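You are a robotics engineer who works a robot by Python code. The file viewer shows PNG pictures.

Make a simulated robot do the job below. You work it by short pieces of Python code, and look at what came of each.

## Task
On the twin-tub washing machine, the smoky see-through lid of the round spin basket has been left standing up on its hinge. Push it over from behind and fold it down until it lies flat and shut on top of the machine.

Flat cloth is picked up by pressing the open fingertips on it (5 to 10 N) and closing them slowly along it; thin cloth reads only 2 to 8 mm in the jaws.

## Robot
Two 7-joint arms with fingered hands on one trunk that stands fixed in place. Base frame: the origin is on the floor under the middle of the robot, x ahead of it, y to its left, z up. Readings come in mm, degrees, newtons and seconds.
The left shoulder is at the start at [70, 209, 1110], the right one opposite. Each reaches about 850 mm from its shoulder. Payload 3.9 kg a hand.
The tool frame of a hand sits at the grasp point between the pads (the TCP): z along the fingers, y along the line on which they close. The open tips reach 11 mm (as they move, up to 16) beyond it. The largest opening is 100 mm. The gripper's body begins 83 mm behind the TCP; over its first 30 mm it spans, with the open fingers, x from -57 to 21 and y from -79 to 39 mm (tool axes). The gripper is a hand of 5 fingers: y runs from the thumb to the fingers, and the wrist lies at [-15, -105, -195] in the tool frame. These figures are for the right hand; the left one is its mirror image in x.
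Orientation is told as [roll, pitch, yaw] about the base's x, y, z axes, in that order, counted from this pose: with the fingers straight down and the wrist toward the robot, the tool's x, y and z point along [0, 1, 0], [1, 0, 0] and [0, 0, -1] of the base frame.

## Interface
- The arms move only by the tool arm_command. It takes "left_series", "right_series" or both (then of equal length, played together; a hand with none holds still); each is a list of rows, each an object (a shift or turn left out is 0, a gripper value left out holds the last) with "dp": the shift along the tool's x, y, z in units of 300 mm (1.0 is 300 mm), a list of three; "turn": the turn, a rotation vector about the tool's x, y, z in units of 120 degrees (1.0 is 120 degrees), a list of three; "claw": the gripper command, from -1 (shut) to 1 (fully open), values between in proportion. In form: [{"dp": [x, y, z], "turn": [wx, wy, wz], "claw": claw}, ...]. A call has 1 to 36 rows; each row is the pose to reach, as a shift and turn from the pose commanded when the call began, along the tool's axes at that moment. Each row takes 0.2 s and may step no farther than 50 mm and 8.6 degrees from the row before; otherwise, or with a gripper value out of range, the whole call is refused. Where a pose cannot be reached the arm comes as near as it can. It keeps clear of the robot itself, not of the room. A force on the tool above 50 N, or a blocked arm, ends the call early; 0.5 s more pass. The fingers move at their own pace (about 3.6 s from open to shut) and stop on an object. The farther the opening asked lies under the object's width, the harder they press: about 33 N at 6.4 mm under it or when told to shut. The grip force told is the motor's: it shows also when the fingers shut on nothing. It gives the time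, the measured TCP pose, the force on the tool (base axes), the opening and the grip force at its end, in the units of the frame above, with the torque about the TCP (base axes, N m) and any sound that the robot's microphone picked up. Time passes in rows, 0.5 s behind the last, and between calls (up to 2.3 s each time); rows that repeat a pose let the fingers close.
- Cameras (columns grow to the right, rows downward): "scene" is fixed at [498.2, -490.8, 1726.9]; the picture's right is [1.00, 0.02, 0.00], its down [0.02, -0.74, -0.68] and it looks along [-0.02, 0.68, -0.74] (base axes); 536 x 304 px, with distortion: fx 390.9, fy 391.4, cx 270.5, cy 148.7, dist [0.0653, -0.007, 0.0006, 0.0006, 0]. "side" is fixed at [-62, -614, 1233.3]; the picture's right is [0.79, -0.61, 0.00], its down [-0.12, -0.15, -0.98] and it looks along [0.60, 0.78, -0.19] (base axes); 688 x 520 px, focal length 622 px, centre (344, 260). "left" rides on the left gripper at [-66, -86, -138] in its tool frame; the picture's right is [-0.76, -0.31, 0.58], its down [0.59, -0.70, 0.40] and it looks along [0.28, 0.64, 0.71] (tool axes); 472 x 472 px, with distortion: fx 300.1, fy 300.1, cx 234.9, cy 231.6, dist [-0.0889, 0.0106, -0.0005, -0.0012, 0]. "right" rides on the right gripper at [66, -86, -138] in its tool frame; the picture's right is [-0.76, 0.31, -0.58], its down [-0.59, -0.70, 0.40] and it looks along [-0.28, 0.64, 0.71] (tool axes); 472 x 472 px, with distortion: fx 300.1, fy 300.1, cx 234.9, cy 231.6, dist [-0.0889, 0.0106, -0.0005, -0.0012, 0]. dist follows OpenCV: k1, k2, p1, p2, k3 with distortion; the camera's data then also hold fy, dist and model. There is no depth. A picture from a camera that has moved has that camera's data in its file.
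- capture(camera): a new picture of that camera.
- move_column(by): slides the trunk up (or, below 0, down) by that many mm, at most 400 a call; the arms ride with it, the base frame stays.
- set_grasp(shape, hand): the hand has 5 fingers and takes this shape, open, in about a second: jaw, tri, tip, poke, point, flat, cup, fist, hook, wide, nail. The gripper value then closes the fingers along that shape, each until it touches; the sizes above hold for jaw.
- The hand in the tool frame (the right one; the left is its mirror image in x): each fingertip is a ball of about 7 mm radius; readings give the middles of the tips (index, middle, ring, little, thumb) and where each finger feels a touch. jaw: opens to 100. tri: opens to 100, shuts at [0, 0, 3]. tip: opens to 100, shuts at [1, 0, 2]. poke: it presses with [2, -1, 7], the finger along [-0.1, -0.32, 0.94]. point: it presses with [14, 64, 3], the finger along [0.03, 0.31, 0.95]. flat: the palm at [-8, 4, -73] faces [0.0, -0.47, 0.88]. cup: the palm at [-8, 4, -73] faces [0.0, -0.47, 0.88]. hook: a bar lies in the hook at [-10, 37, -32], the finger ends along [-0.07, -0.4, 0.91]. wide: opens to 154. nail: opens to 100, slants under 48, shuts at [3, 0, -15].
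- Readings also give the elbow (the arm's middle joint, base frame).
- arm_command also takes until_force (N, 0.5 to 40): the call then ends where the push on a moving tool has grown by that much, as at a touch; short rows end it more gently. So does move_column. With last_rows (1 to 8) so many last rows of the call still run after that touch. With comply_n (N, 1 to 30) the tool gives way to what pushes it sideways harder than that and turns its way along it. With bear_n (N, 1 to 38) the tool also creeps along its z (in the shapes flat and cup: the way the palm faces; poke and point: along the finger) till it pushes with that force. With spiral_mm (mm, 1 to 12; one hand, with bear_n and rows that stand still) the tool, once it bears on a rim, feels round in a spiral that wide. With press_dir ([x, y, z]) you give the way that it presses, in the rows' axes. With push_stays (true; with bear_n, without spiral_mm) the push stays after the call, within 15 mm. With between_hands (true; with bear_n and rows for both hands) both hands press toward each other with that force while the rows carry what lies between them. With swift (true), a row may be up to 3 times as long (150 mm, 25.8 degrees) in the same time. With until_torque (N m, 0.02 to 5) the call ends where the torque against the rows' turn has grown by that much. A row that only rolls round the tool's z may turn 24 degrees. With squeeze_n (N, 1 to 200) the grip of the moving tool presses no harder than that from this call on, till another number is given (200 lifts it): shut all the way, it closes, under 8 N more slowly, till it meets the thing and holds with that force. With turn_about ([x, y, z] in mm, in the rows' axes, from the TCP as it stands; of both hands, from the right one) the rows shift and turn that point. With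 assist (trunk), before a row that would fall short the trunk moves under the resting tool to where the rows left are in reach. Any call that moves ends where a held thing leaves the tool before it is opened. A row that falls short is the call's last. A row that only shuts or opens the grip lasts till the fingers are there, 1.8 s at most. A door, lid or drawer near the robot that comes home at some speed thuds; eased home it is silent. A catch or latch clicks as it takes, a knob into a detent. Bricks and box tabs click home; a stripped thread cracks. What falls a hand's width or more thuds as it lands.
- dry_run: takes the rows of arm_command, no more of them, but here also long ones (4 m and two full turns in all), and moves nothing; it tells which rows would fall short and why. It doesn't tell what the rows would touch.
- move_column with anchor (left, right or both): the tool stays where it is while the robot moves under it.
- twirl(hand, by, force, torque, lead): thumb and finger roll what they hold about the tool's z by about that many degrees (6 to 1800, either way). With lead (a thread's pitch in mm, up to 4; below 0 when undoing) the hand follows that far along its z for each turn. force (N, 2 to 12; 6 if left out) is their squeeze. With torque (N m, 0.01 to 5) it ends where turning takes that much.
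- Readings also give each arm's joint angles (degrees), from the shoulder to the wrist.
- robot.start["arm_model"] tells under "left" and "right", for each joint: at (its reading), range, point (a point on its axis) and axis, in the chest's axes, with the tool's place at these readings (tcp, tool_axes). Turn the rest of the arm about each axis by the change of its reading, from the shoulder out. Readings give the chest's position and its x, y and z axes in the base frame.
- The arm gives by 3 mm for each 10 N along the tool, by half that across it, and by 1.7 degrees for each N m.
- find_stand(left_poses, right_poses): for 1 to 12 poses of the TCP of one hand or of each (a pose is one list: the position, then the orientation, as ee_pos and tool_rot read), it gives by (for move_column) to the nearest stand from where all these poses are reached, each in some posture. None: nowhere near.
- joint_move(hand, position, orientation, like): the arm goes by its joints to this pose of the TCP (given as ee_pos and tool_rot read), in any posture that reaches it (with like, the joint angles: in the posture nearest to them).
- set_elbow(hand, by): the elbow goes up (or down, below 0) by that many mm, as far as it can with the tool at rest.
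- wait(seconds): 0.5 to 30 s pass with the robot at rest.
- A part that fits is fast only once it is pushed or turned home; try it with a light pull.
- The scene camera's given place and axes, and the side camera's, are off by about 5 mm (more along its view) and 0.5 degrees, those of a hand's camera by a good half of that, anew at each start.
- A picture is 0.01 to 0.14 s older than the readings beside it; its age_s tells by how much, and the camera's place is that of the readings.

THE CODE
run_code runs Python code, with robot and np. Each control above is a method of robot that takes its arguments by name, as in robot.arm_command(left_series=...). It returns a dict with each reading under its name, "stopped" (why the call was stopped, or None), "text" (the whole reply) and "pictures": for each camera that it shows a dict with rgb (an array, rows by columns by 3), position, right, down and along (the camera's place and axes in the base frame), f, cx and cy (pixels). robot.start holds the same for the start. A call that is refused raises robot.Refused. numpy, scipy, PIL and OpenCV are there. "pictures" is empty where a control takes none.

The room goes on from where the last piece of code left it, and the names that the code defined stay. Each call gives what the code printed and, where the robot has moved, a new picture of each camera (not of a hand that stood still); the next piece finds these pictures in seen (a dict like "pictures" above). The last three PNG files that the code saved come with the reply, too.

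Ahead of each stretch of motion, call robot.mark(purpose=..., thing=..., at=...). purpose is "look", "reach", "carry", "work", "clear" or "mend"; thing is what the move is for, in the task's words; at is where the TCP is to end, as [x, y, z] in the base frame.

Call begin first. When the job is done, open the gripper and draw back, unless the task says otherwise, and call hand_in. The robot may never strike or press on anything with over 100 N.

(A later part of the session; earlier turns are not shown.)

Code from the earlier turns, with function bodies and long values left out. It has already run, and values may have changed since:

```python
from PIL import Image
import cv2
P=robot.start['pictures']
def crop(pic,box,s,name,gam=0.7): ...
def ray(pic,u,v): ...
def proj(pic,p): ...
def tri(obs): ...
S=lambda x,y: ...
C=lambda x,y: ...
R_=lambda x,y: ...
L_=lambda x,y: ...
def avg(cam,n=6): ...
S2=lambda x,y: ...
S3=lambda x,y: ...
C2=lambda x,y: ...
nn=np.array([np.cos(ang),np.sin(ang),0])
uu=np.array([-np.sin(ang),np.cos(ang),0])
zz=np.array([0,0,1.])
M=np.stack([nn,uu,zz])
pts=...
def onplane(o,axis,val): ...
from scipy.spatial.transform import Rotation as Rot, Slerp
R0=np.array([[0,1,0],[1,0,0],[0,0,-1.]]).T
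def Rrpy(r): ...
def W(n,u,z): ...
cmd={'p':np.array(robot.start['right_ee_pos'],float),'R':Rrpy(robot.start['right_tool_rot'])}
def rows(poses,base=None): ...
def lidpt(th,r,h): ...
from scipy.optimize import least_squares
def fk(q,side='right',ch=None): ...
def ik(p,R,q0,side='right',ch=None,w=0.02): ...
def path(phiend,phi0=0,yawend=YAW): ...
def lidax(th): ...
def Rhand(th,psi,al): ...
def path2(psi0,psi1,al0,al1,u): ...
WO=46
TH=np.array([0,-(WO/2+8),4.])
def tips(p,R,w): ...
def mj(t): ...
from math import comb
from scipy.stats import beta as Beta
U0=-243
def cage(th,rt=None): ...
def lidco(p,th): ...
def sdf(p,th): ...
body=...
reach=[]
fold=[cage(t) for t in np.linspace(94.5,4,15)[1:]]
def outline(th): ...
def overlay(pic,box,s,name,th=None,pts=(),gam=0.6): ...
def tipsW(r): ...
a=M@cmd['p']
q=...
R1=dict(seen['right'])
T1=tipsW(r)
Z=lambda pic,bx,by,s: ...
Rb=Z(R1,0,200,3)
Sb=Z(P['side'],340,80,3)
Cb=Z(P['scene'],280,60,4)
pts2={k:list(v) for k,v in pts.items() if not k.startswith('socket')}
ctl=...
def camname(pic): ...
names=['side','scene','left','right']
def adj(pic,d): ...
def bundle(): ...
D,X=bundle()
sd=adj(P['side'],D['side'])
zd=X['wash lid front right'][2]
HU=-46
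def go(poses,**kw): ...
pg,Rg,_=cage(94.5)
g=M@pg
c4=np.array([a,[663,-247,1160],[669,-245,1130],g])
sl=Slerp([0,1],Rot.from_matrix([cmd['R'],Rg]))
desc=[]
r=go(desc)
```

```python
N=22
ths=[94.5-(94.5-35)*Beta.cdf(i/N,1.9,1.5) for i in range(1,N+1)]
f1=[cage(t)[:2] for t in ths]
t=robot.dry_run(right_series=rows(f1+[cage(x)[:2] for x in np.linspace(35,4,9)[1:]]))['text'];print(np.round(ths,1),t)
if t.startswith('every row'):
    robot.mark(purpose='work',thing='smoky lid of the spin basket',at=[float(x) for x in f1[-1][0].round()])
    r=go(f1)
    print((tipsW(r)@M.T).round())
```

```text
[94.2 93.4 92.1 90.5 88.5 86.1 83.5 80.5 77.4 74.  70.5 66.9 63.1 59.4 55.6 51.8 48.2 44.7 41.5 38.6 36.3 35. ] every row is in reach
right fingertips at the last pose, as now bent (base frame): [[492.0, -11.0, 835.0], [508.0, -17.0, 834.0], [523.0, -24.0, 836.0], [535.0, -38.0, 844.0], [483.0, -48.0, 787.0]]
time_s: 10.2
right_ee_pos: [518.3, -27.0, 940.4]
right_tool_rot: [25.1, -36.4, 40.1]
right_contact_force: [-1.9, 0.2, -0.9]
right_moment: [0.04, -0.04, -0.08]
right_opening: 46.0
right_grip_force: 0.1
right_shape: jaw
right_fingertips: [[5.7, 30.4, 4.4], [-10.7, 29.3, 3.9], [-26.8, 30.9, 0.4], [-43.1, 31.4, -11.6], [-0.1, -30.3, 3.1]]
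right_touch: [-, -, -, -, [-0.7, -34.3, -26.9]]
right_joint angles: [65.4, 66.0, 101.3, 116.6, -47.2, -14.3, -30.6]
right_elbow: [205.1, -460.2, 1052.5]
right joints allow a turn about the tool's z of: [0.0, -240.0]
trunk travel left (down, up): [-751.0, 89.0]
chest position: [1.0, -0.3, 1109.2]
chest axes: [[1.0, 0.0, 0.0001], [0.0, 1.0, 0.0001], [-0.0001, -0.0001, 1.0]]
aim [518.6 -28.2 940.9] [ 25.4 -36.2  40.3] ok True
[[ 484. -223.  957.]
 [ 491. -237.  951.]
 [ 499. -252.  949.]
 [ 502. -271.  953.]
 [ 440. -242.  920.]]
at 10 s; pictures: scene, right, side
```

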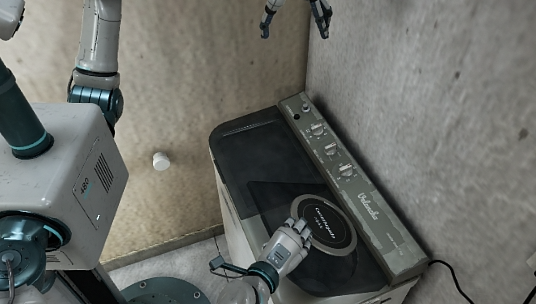

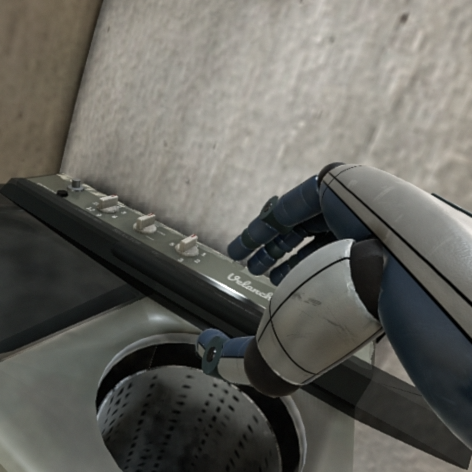

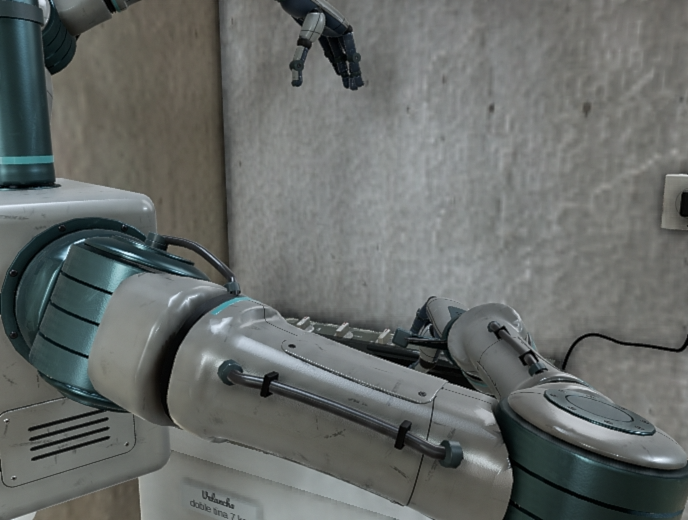

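```python
Rc=Rrpy(r['right_tool_rot']);pc=np.array(r['right_ee_pos'])
tp=pc+Rc@np.array([-0.7,-34.3,-26.9]);print(M@tp,[lidco(tp,t).round(1) for t in (35,36,37,38)])
R2=avg('right',4);C3=avg('scene',4)
overlay(adj(R2,D['right']),(0,150,472,472),3,'a.png',37,list(tipsW(r))+[tp])
overlay(adj(C3,D['scene']),(200,130,440,304),5,'b.png',37,list(tipsW(r))+[tp])
crop(R2,(150,230,400,430),5,'c.png',0.5)
```

```text
[ 424.6990719  -260.14978182  939.41377983] [array([ 267.3, -260.1,  -45.1]), array([ 266.5, -260.1,  -49.7]), array([ 265.6, -260.1,  -54.4]), array([ 264.6, -260.1,  -59. ])]
at 10 s; pictures: a.png, b.png, c.png
```

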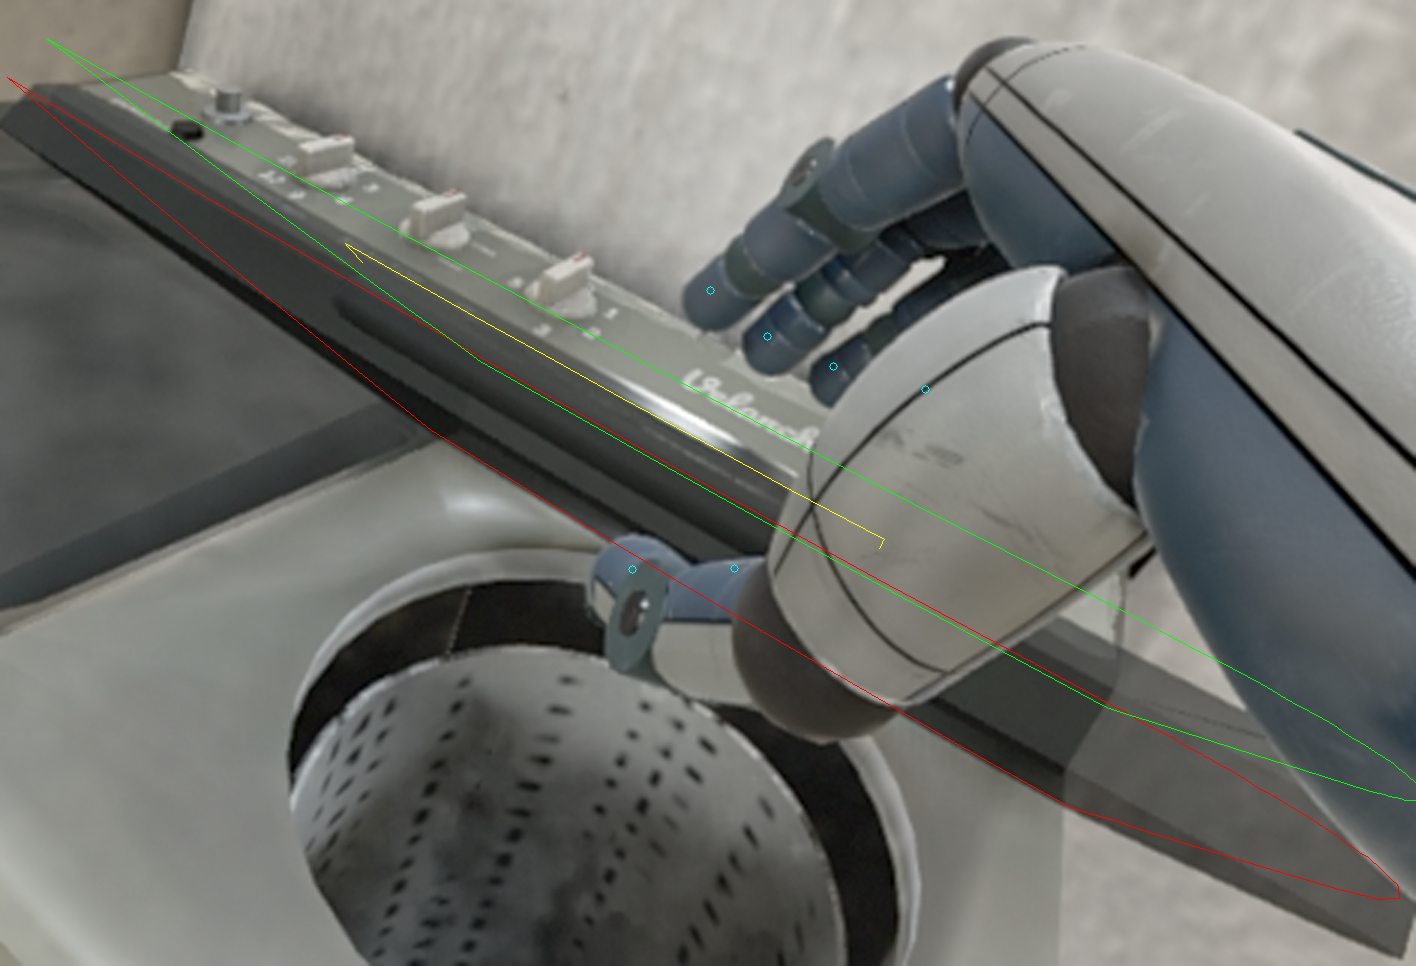

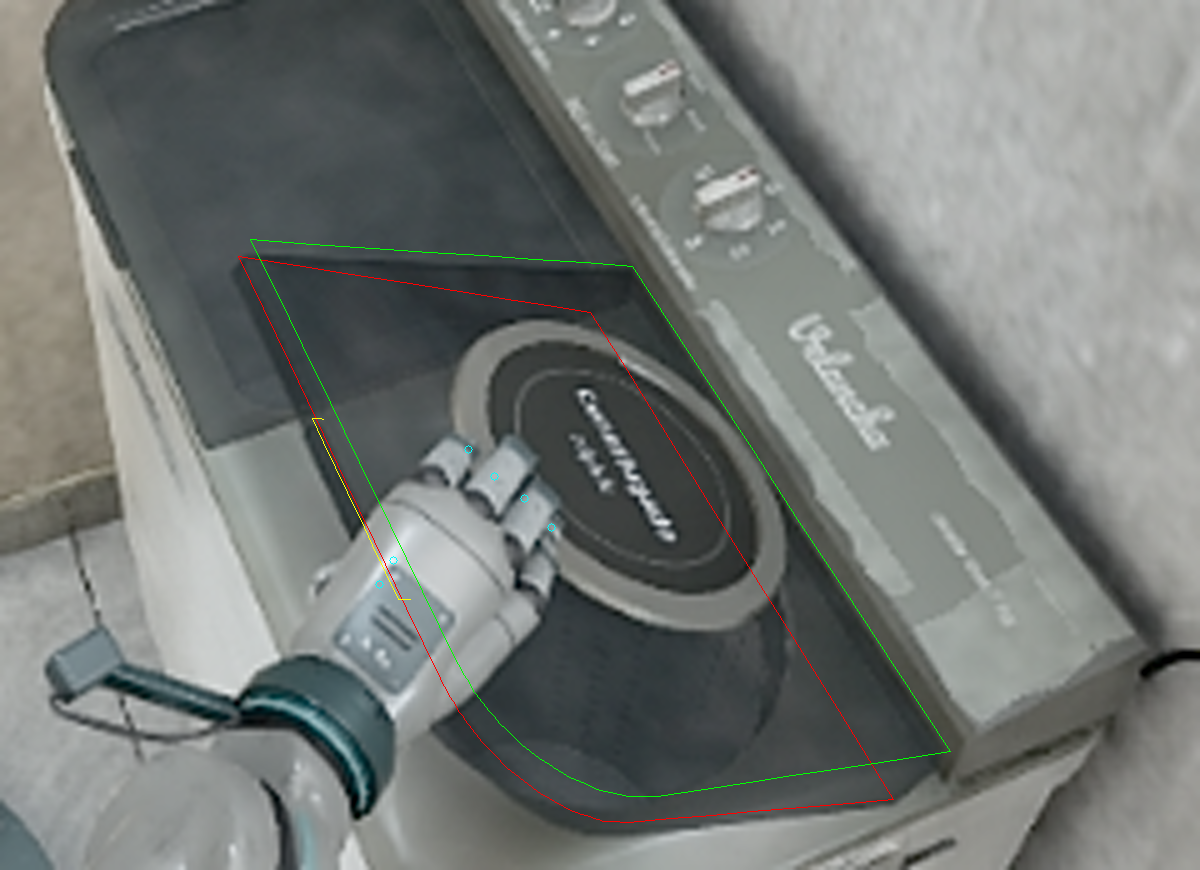

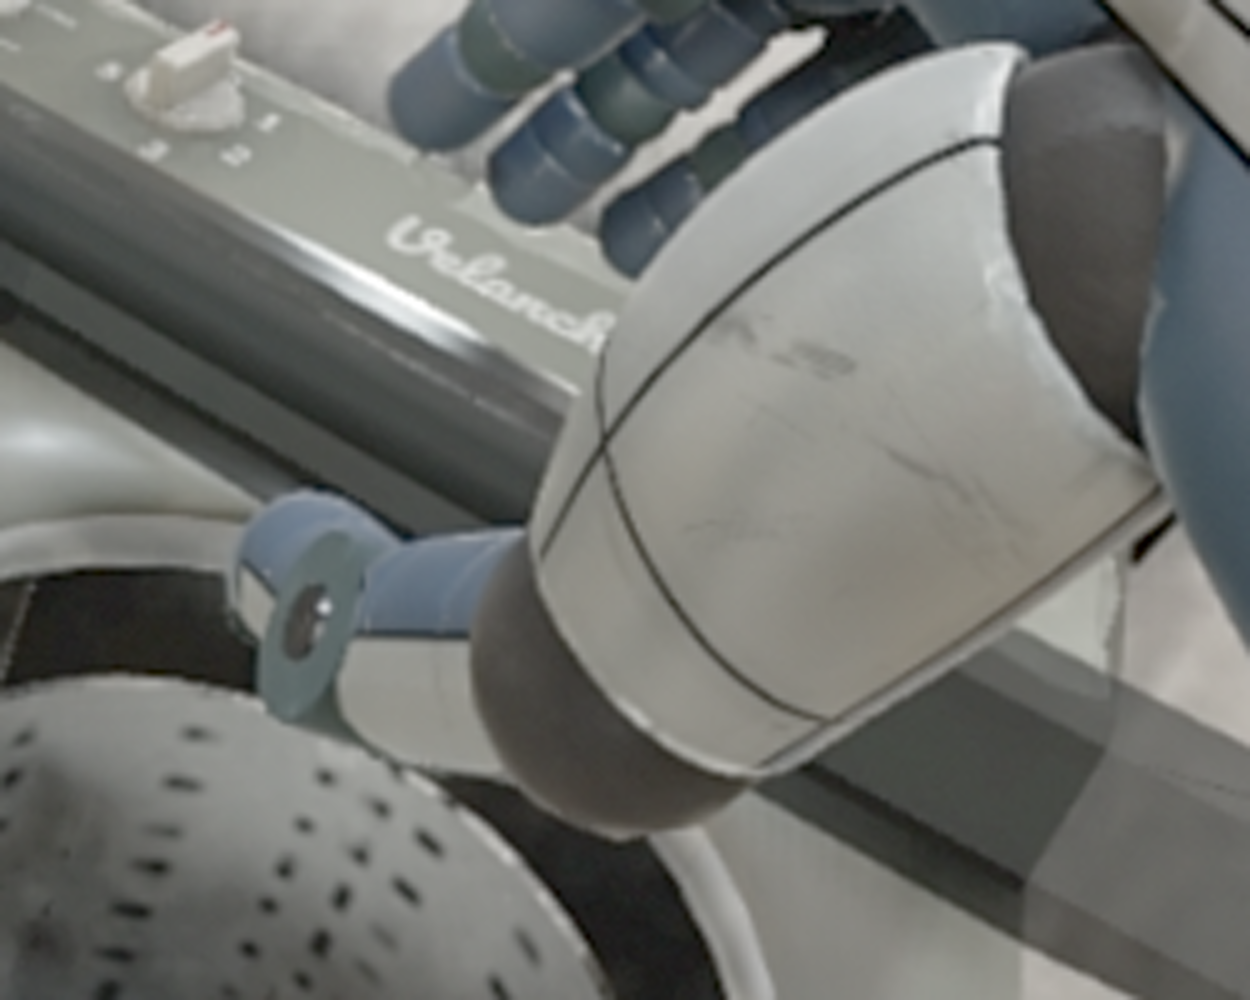

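```python
Rc_=Z(R2,0,150,3);Cc=Z(P['scene'],200,130,5)
pts2['black'].append(Rc_(186,130));pts2['console left back top'].append(Rc_(172,73))
pts2['knob3 red']=[Rc_(577,257),Cc(745,175),Rb(203,270),L_(381,800),S2(1187,197)]
pts2['knob2 red']=[Rc_(452,193),Cc(668,68),Rb(37,200),L_(287,940),S2(977,166)]
pts2['V']=[Rc_(692,380),Cc(805,328)]
D,X=bundle()
Ra=adj(R2,D['right'])
print('wash lid lower edge',[onplane((Ra,)+Rc_(x,y)[1:],uu,-68) for x,y in ((0,634),(200,541),(400,450))])
# thumb joint in tool frame
for nm,(x,y),xs in (('joint',(637,608),8),('joint back',(625,670),8),('shaft back',(720,700),6),('knuckle back',(825,742),8)):
    o,d=ray(R2,*Rc_(x,y)[1:]);o=Rc.T@(o-pc);d=Rc.T@d;print(nm,(o+d*(xs-o[0])/d[0]).round(1))
# basket rim fit
rim=[(Ra,)+Rc_(x,y)[1:] for x,y in ((290,740),(330,635),(400,580),(500,552),(870,750),(918,870))]
rim+=[(adj(R1,D['right']),)+Rb(x,y)[1:] for x,y in ((82,790),(135,665),(250,570),(370,549),(490,615),(540,740))]
rim+=[(adj(P['side'],D['side']),)+S(x,y)[1:] for x,y in ((137,960),(380,849),(695,1000),(450,1107),(230,1060),(620,905))]
def fr(x):
    return [np.hypot(*(onplane(o,zz,x[2])[:2]*0+((lambda p,d:M@(p+d*(x[2]-p[2])/d[2]))(*ray(*o)))[:2]-x[:2]))-x[3] for o in rim]
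s=least_squares(fr,[540,-225,777,105]);print(s.x.round(1),np.round(s.fun,1))
```

```text
[[ 1.13 -0.8  -2.16 -0.45  0.1   0.07]
 [-1.35  2.32  5.7  -0.19 -0.23  0.15]
 [ 1.4   0.52 -0.69 -0.    0.01 -0.14]
 [-2.67 -0.68  4.38 -0.14  0.24  0.03]] 0.6702086671953268
top left under [ 662.9  -71.4 1090.1]
tab left [ 663.  -180.2 1098.8]
tab right [ 663.1 -279.1 1099.1]
bot left [623.5 -73.  828.4]
bot right [ 622.4 -386.5  828. ]
hinge right [ 658.  -385.9  822.8]
console right base [ 675.  -385.8  775.5]
console right back top [ 769.  -380.1  847.5]
wash lid front right [404.1 -67.8 775.2]
wash lid back right bottom [671.8 -68.2 774.4]
console left back top [770.7 305.9 840.7]
black [700.6 201.6 833.5]
knob1 [724.5 111.3 857.5]
knob2 [723.8  20.6 858.4]
knob3 [722.7 -71.3 859. ]
text C [ 673.4 -175.1  929.3]
text o [ 674.2 -261.4  929.9]
knob3 red [735.9 -70.4 865. ]
knob2 red [734.5  19.1 865.6]
V [ 723.3 -158.8  837.1]
wash lid lower edge [array([448.9, -68. , 774.7]), array([519.3, -68. , 776.9]), array([626.6, -68. , 778.3])]
joint [  8.  -47.  -25.2]
joint back [  8.  -56.  -28.3]
shaft back [  6.  -59.7 -48.6]
knuckle back [  8.  -65.2 -70.1]
[ 556.1 -231.1  773.7  107.3] [-1.  -0.4 -1.1 -1.2 -2.4  1.9  1.9  1.8  0.7  0.2 -1.2 -1.   0.2  0.1  1.9 -0.2 -1.1  0.8]
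at 10 s; pictures: none, as the robot has not moved
```

```python
from scipy.interpolate import PchipInterpolator
tip0=M@(cmd['p']+cmd['R']@TH)
way=[tip0[[0,2]]]+[lidpt(t,rt,HU-7) for t,rt in ((28,246),(20,249),(13,252),(8,254))]+[np.array(x) for x in ((409,790),(403,785.5),(395,784.5),(387,783.5),(380,783))]
way=np.array(way);L=np.r_[0,np.cumsum(np.linalg.norm(np.diff(way,axis=0),axis=1))]
sp=PchipInterpolator(L,way);print(way.round(1),L.round())
st=np.array([3,7,11,13,14,14,14,13,12,11,9.5,8,6.5,5,4,3.5,3,3,2.5,2.5,2.5,2.5,2.5,2.5,2.5,2.5]);st*=L[-1]/st.sum()
Rend=Rhand(0,48,37);sl=Slerp([0,1],Rot.from_matrix([cmd['R'],Rend]))
f2=[]
thumb=[(np.array([0,-30.8,3.5])*(1-k)+k*np.array([0,-45,-26]),7.5+3*k) for k in np.linspace(0,1,8)]
for s in np.cumsum(st):
    n_,z_=sp(min(s,L[-1]));R=sl(min(1,s/L[5])).as_matrix()
    p=W(n_,U0-max(0,s-L[4])*0.3,z_)-R@TH;f2.append((p,R))
    th=40
    while th>0.3 and min(sdf(p+R@c,th)-rad for c,rad in thumb)>0: th-=0.1
    print((M@(p+R@TH)).round(1),'lid',round(th,1),'fingers',[round(sdf(p+R@b,th)-7) for b in body[5:9]],'palm',round(min(sdf(p+R@b,th) for b in body[:5])))
back=[(f2[-1][0]-25*nn-25*uu+30*zz,Rend),(f2[-1][0]-50*nn-80*uu+150*zz,Rend)]
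t=robot.dry_run(right_series=rows(f2+back))['text'];print(t)
```

```text
[[439.  919.7]
 [427.4 891.7]
 [417.4 858.4]
 [412.  828. ]
 [410.6 805.9]
 [409.  790. ]
 [403.  785.5]
 [395.  784.5]
 [387.  783.5]
 [380.  783. ]] [  0.  30.  65.  96. 118. 134. 142. 150. 158. 165.]
[ 437.8 -243.   917.1] lid 34.7 fingers [30, 25, 23, 25] palm 26
[ 435.1 -243.   911.1] lid 33.2 fingers [30, 25, 23, 25] palm 27
[ 431.1 -243.   901.5] lid 31.0 fingers [30, 24, 22, 24] palm 27
[ 426.8 -243.   890. ] lid 28.3 fingers [29, 23, 21, 23] palm 28
[ 422.6 -243.   877.5] lid 25.4 fingers [29, 22, 20, 21] palm 28
[ 418.9 -243.   864.8] lid 22.5 fingers [28, 21, 19, 20] palm 28
[ 416.  -243.   851.9] lid 19.6 fingers [28, 21, 18, 19] palm 28
[ 413.6 -243.   839.8] lid 17.0 fingers [27, 19, 17, 18] palm 28
[ 412.1 -243.   828.6] lid 14.5 fingers [27, 19, 16, 17] palm 29
[ 411.4 -243.   818.3] lid 12.3 fingers [26, 18, 15, 16] palm 28
[ 410.8 -243.   809.3] lid 10.3 fingers [26, 18, 14, 16] palm 29
[ 410.3 -244.2  801.6] lid 8.6 fingers [26, 17, 14, 16] palm 29
[ 409.8 -246.1  795. ] lid 7.1 fingers [26, 17, 14, 15] palm 30
[ 409.2 -247.5  790.7] lid 6.1 fingers [26, 17, 14, 16] palm 31
[ 407.5 -248.6  787.9] lid 5.3 fingers [26, 17, 14, 16] palm 33
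[ 404.3 -249.6  785.9] lid 4.6 fingers [27, 18, 15, 17] palm 36
[ 401.7 -250.5  785.2] lid 4.2 fingers [28, 19, 16, 18] palm 39
[ 398.9 -251.3  784.9] lid 3.8 fingers [29, 20, 18, 20] palm 42
[ 396.5 -252.   784.7] lid 3.6 fingers [30, 21, 18, 21] palm 44
[ 394.1 -252.7  784.4] lid 3.3 fingers [31, 22, 19, 22] palm 46
[ 391.7 -253.4  784.1] lid 3.0 fingers [32, 23, 20, 23] palm 48
[ 389.4 -254.1  783.8] lid 2.5 fingers [34, 25, 22, 25] palm 51
[ 387.1 -254.9  783.5] lid 0.3 fingers [43, 34, 32, 35] palm 62
[ 384.7 -255.6  783.3] lid 0.3 fingers [43, 34, 32, 35] palm 63
[ 382.4 -256.3  783.1] lid 0.3 fingers [43, 34, 32, 35] palm 64
[ 380. -257.  783.] lid 0.3 fingers [43, 34, 32, 35] palm 65
every row is in reach
right fingertips at the last pose, as now bent (base frame): [[444.0, -134.0, 981.0], [461.0, -139.0, 981.0], [475.0, -146.0, 983.0], [488.0, -160.0, 992.0], [439.0, -171.0, 933.0]]
at 10 s; pictures: scene, side
```

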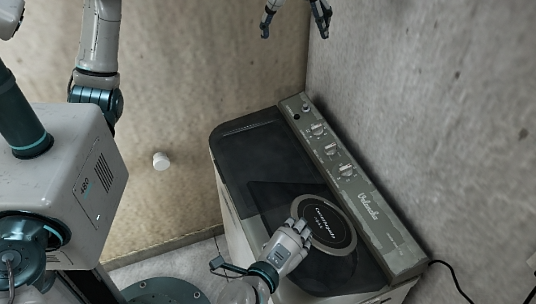

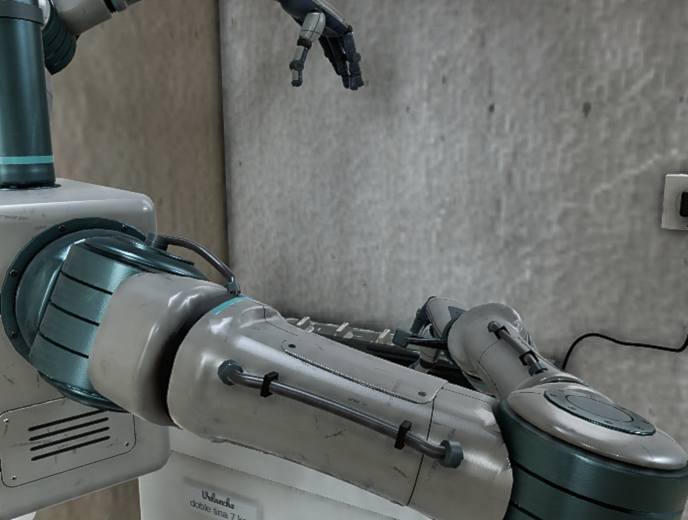

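```python
robot.mark(purpose='work',thing='smoky lid of the spin basket',at=[float(x) for x in f2[-1][0].round()])
r=go(f2)
print((tipsW(r)@M.T).round())
R3=avg('right',4);C4=avg('scene',4);S4=avg('side',3)
crop(R3,(0,130,400,472),3,'a.png',0.55)
overlay(adj(R3,D['right']),(0,130,400,472),3,'b.png',0,list(tipsW(r)))
overlay(adj(C4,D['scene']),(200,130,440,304),5,'c.png',0,list(tipsW(r)))
```

```text
time_s: 15.7
right_ee_pos: [456.8, -61.8, 809.5]
right_tool_rot: [0.3, -53.2, 71.7]
right_contact_force: [-0.5, 0.2, -0.3]
right_moment: [0.01, -0.04, 0.0]
right_opening: 46.6
right_grip_force: 0.1
right_shape: jaw
right_fingertips: [[5.7, 30.4, 4.4], [-10.7, 29.3, 3.9], [-26.8, 30.9, 0.4], [-43.1, 31.4, -11.6], [0.9, -30.0, 1.6]]
right_joint angles: [20.9, 61.7, 126.3, 104.4, 3.1, -44.1, -110.7]
right_elbow: [143.2, -450.0, 969.5]
right joints allow a turn about the tool's z of: [40.0, -190.0]
trunk travel left (down, up): [-751.0, 89.0]
chest position: [0.2, -0.7, 1109.2]
chest axes: [[1.0, 0.0, 0.0001], [0.0, 1.0, 0.0], [-0.0001, 0.0, 1.0]]
heard: thud
aim [456.7 -63.9 810.2] [ -0.  -53.   72.2] ok True
[[ 402. -224.  831.]
 [ 413. -236.  831.]
 [ 424. -248.  834.]
 [ 430. -266.  841.]
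 [ 379. -255.  785.]]
at 16 s; pictures: scene, right, side, a.png, b.png, c.png
```

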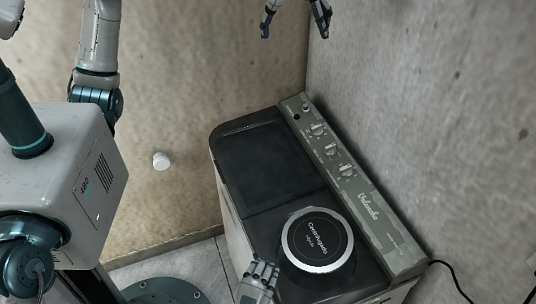

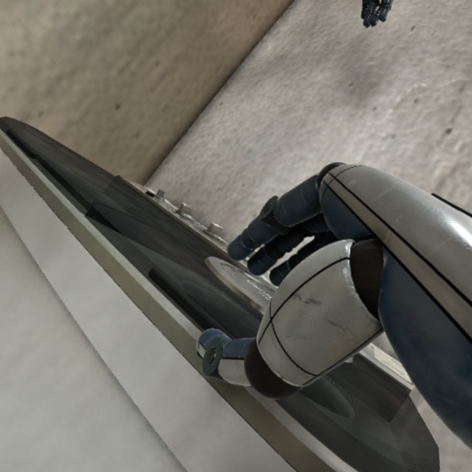

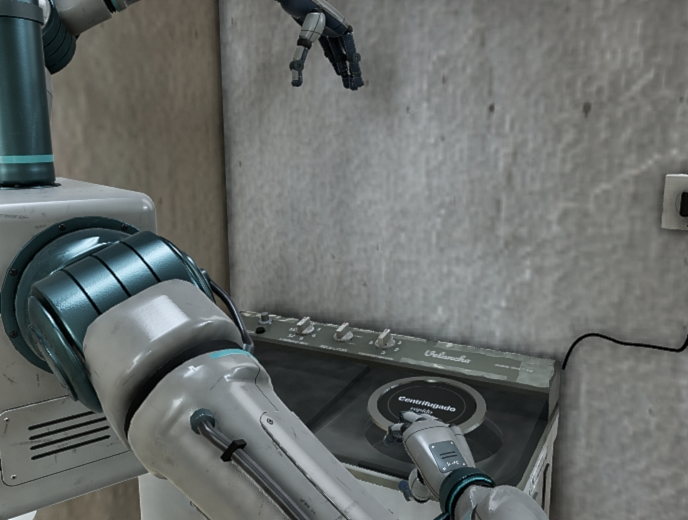

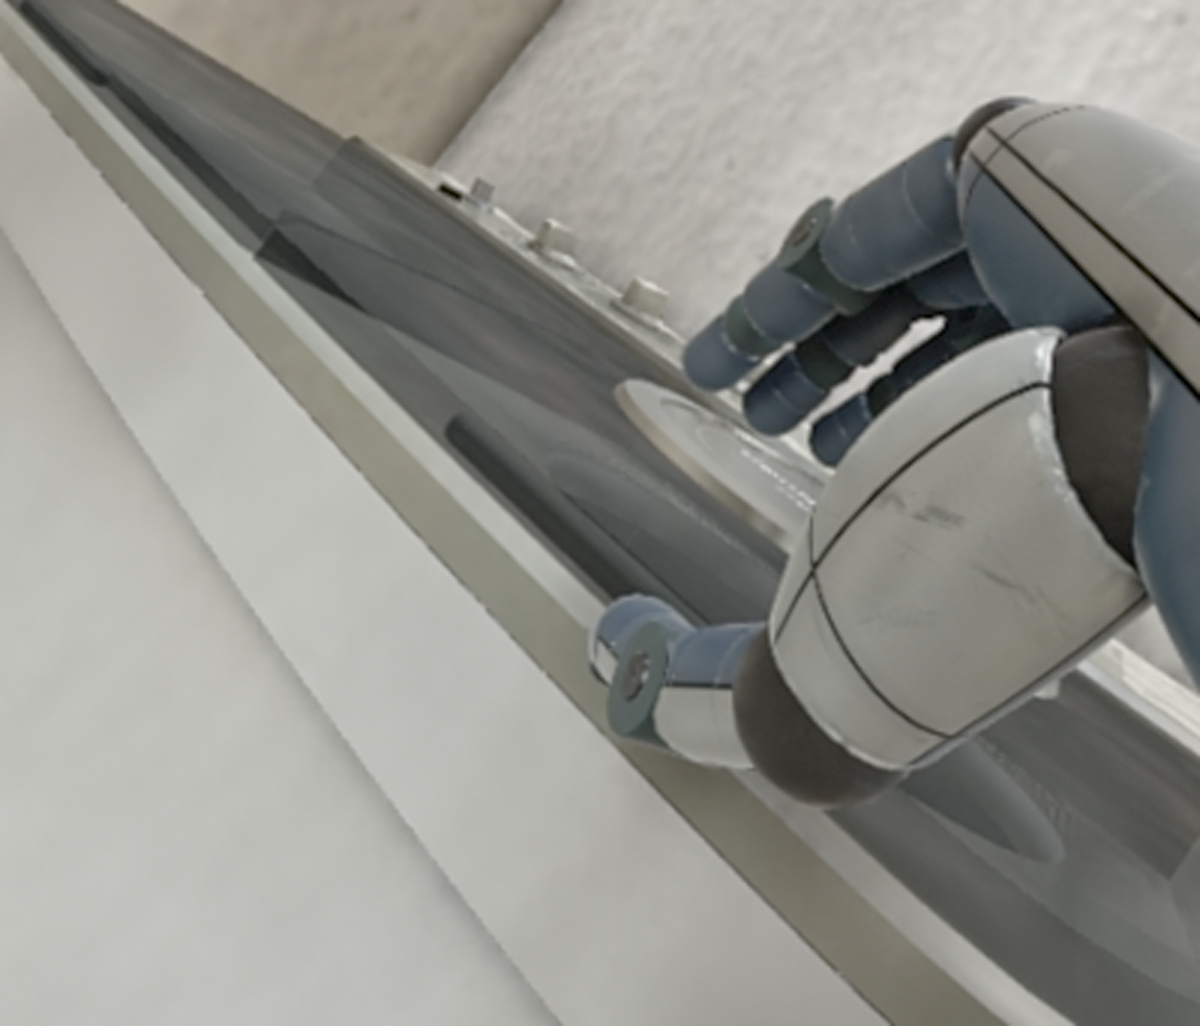

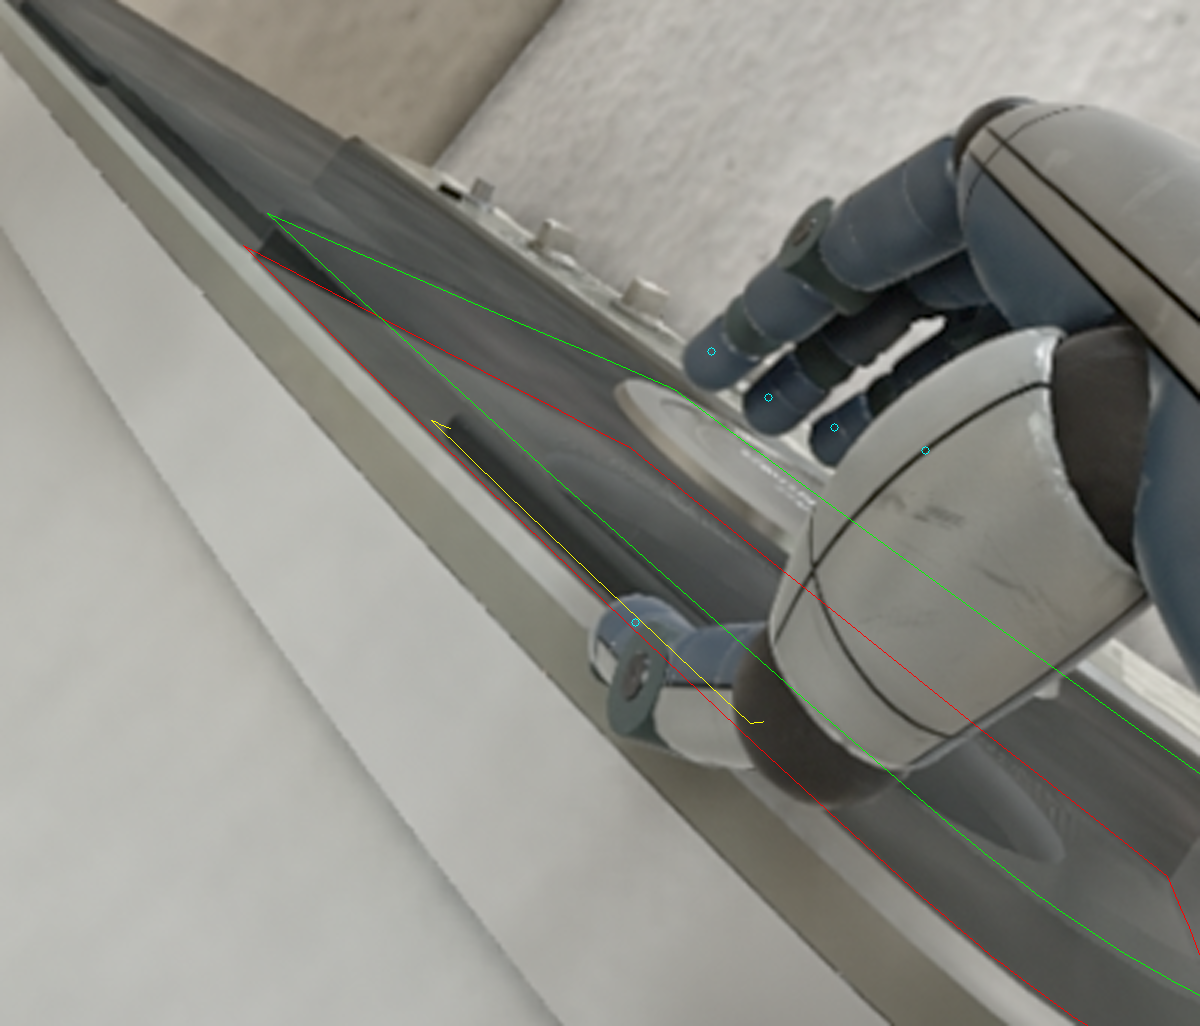

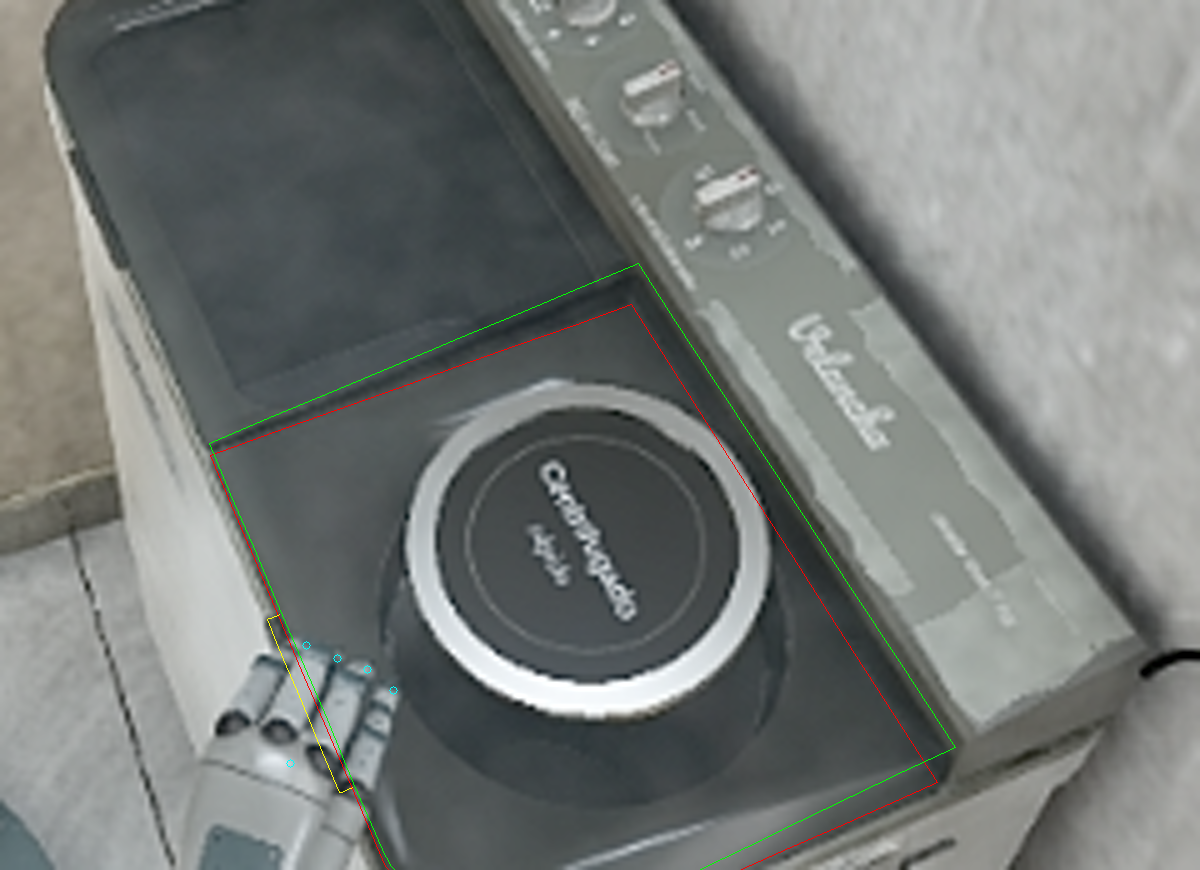

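```python
pa=cmd['p'].copy()
c3=np.array([pa,pa-35*nn-35*uu+35*zz,pa-55*nn-85*uu+140*zz])
N=12;bk=[]
for i in range(1,N+1):
    t=mj(i/N);bk.append((sum(comb(2,k)*(1-t)**(2-k)*t**k*c3[k] for k in range(3)),Rend,min(100,WO+5.5*i)))
t=robot.dry_run(right_series=rows(bk))['text'];print(t)
if t.startswith('every row'):
    robot.mark(purpose='clear',thing='smoky lid of the spin basket',at=[float(x) for x in bk[-1][0].round()])
    r=go(bk)
    crop(avg('right',3),(0,150,400,472),3,'a.png',0.55)
    crop(avg('scene',3),(200,80,440,304),5,'b.png',0.6)
    crop(avg('left',3),(220,130,472,472),3,'c.png',0.6)
```

```text
every row is in reach
right fingertips at the last pose, as now bent (base frame): [[442.0, -140.0, 971.0], [458.0, -146.0, 971.0], [473.0, -152.0, 973.0], [485.0, -167.0, 982.0], [436.0, -178.0, 924.0]]
time_s: 18.4
right_ee_pos: [441.1, -161.0, 949.2]
right_tool_rot: [0.2, -53.2, 71.6]
right_contact_force: [0.6, 0.1, -0.3]
right_moment: [-0.02, 0.01, -0.02]
right_opening: 98.9
right_grip_force: 0.0
right_shape: jaw
right_fingertips: [[7.6, 55.9, 0.4], [-11.4, 56.5, 3.6], [-28.0, 57.9, 1.3], [-42.4, 54.1, -20.7], [0.1, -57.9, 3.0]]
right_joint angles: [29.6, 90.7, 128.3, 116.9, 24.5, -55.1, -102.8]
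right_elbow: [94.7, -496.1, 1099.2]
right joints allow a turn about the tool's z of: [60.0, -190.0]
trunk travel left (down, up): [-751.0, 89.0]
chest position: [0.3, -0.7, 1109.1]
chest axes: [[1.0, 0.0, 0.0], [0.0, 1.0, 0.0], [0.0, 0.0, 1.0]]
aim [ 441.3 -164.   950.2] [ -0.  -53.   72.2] ok True
at 18 s; pictures: scene, right, side, a.png, b.png, c.png
```

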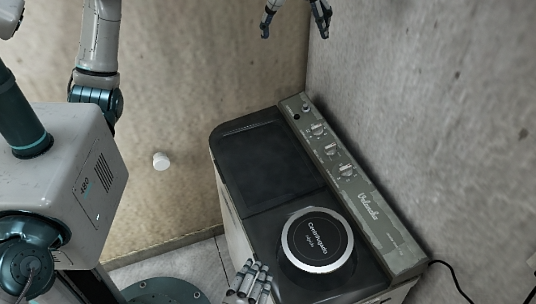

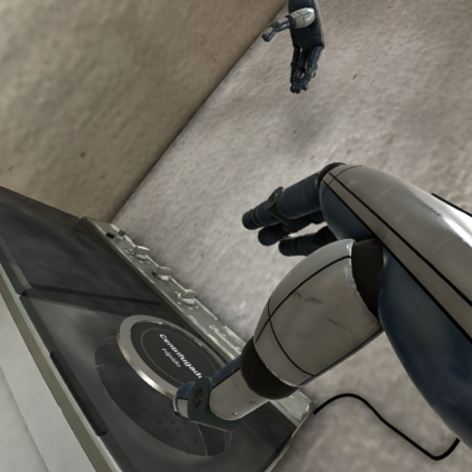

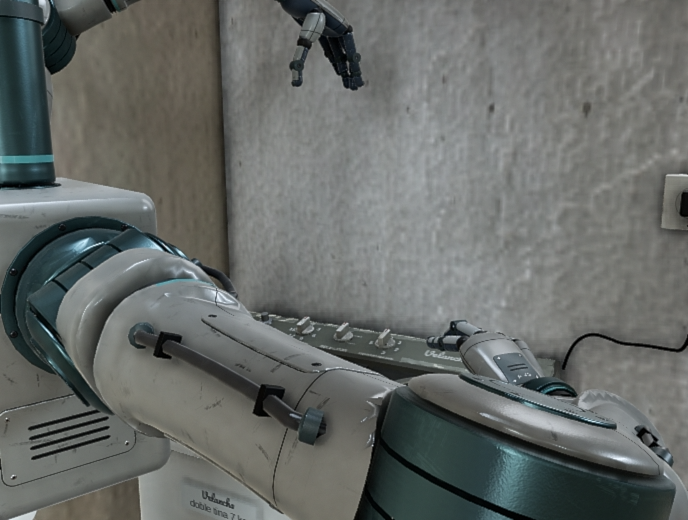

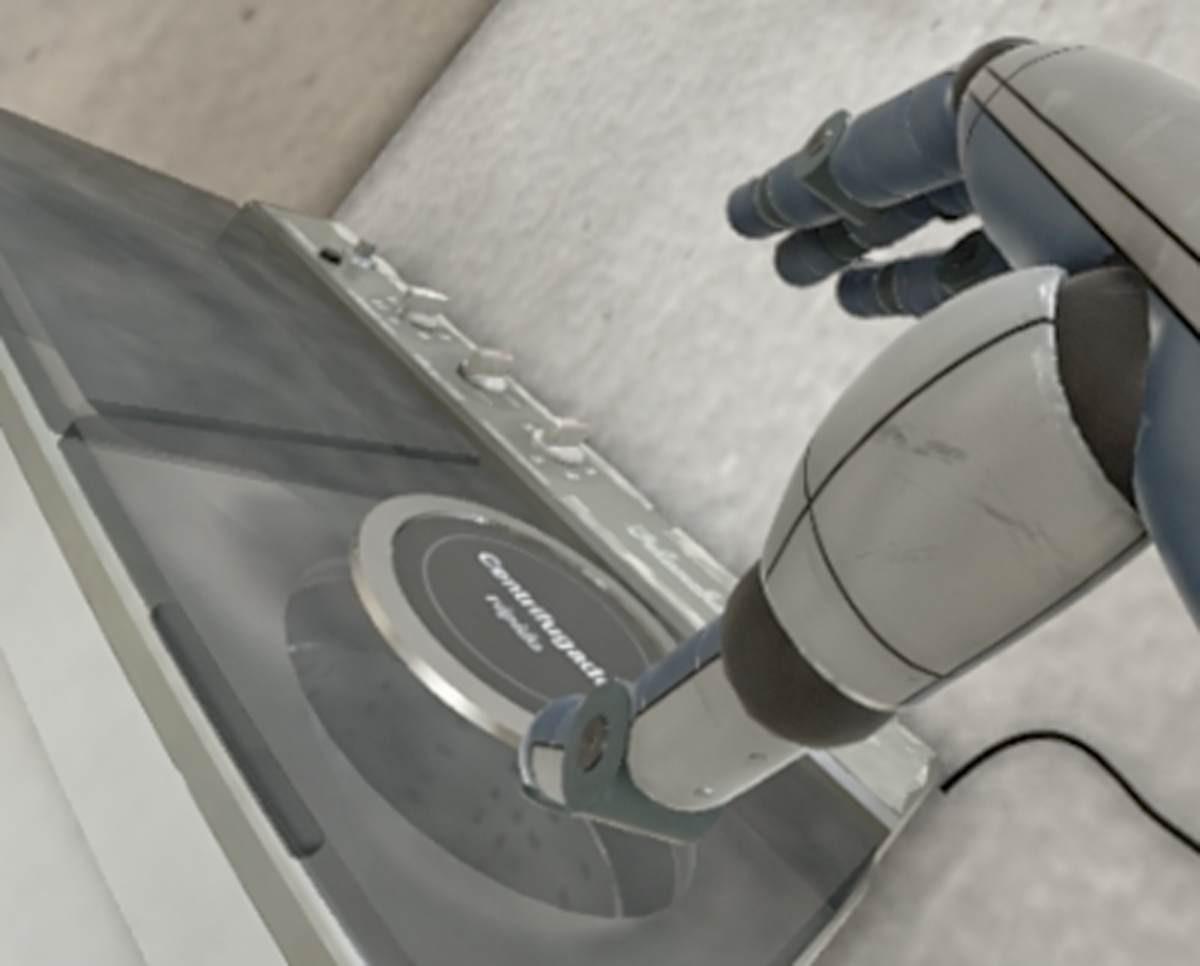

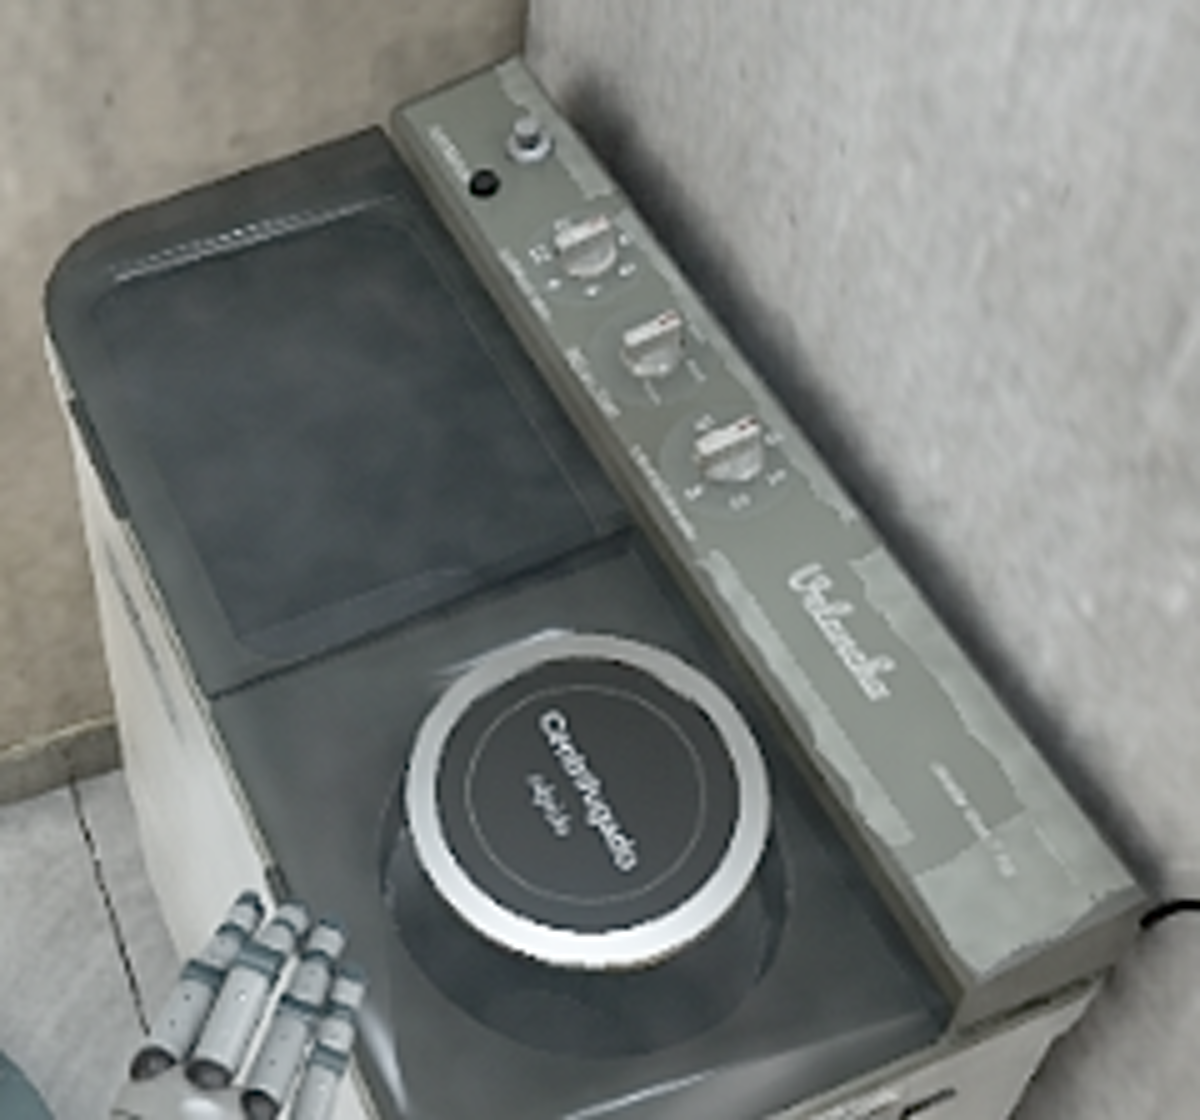

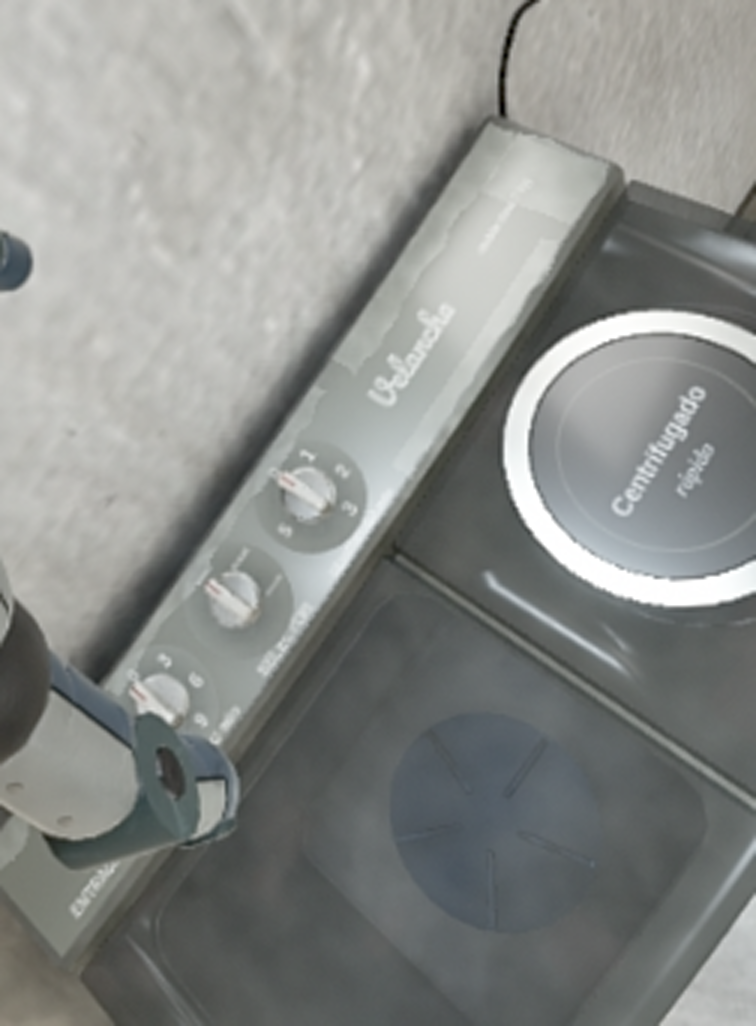

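Request:
hand_in()

```text
Handed in.
```

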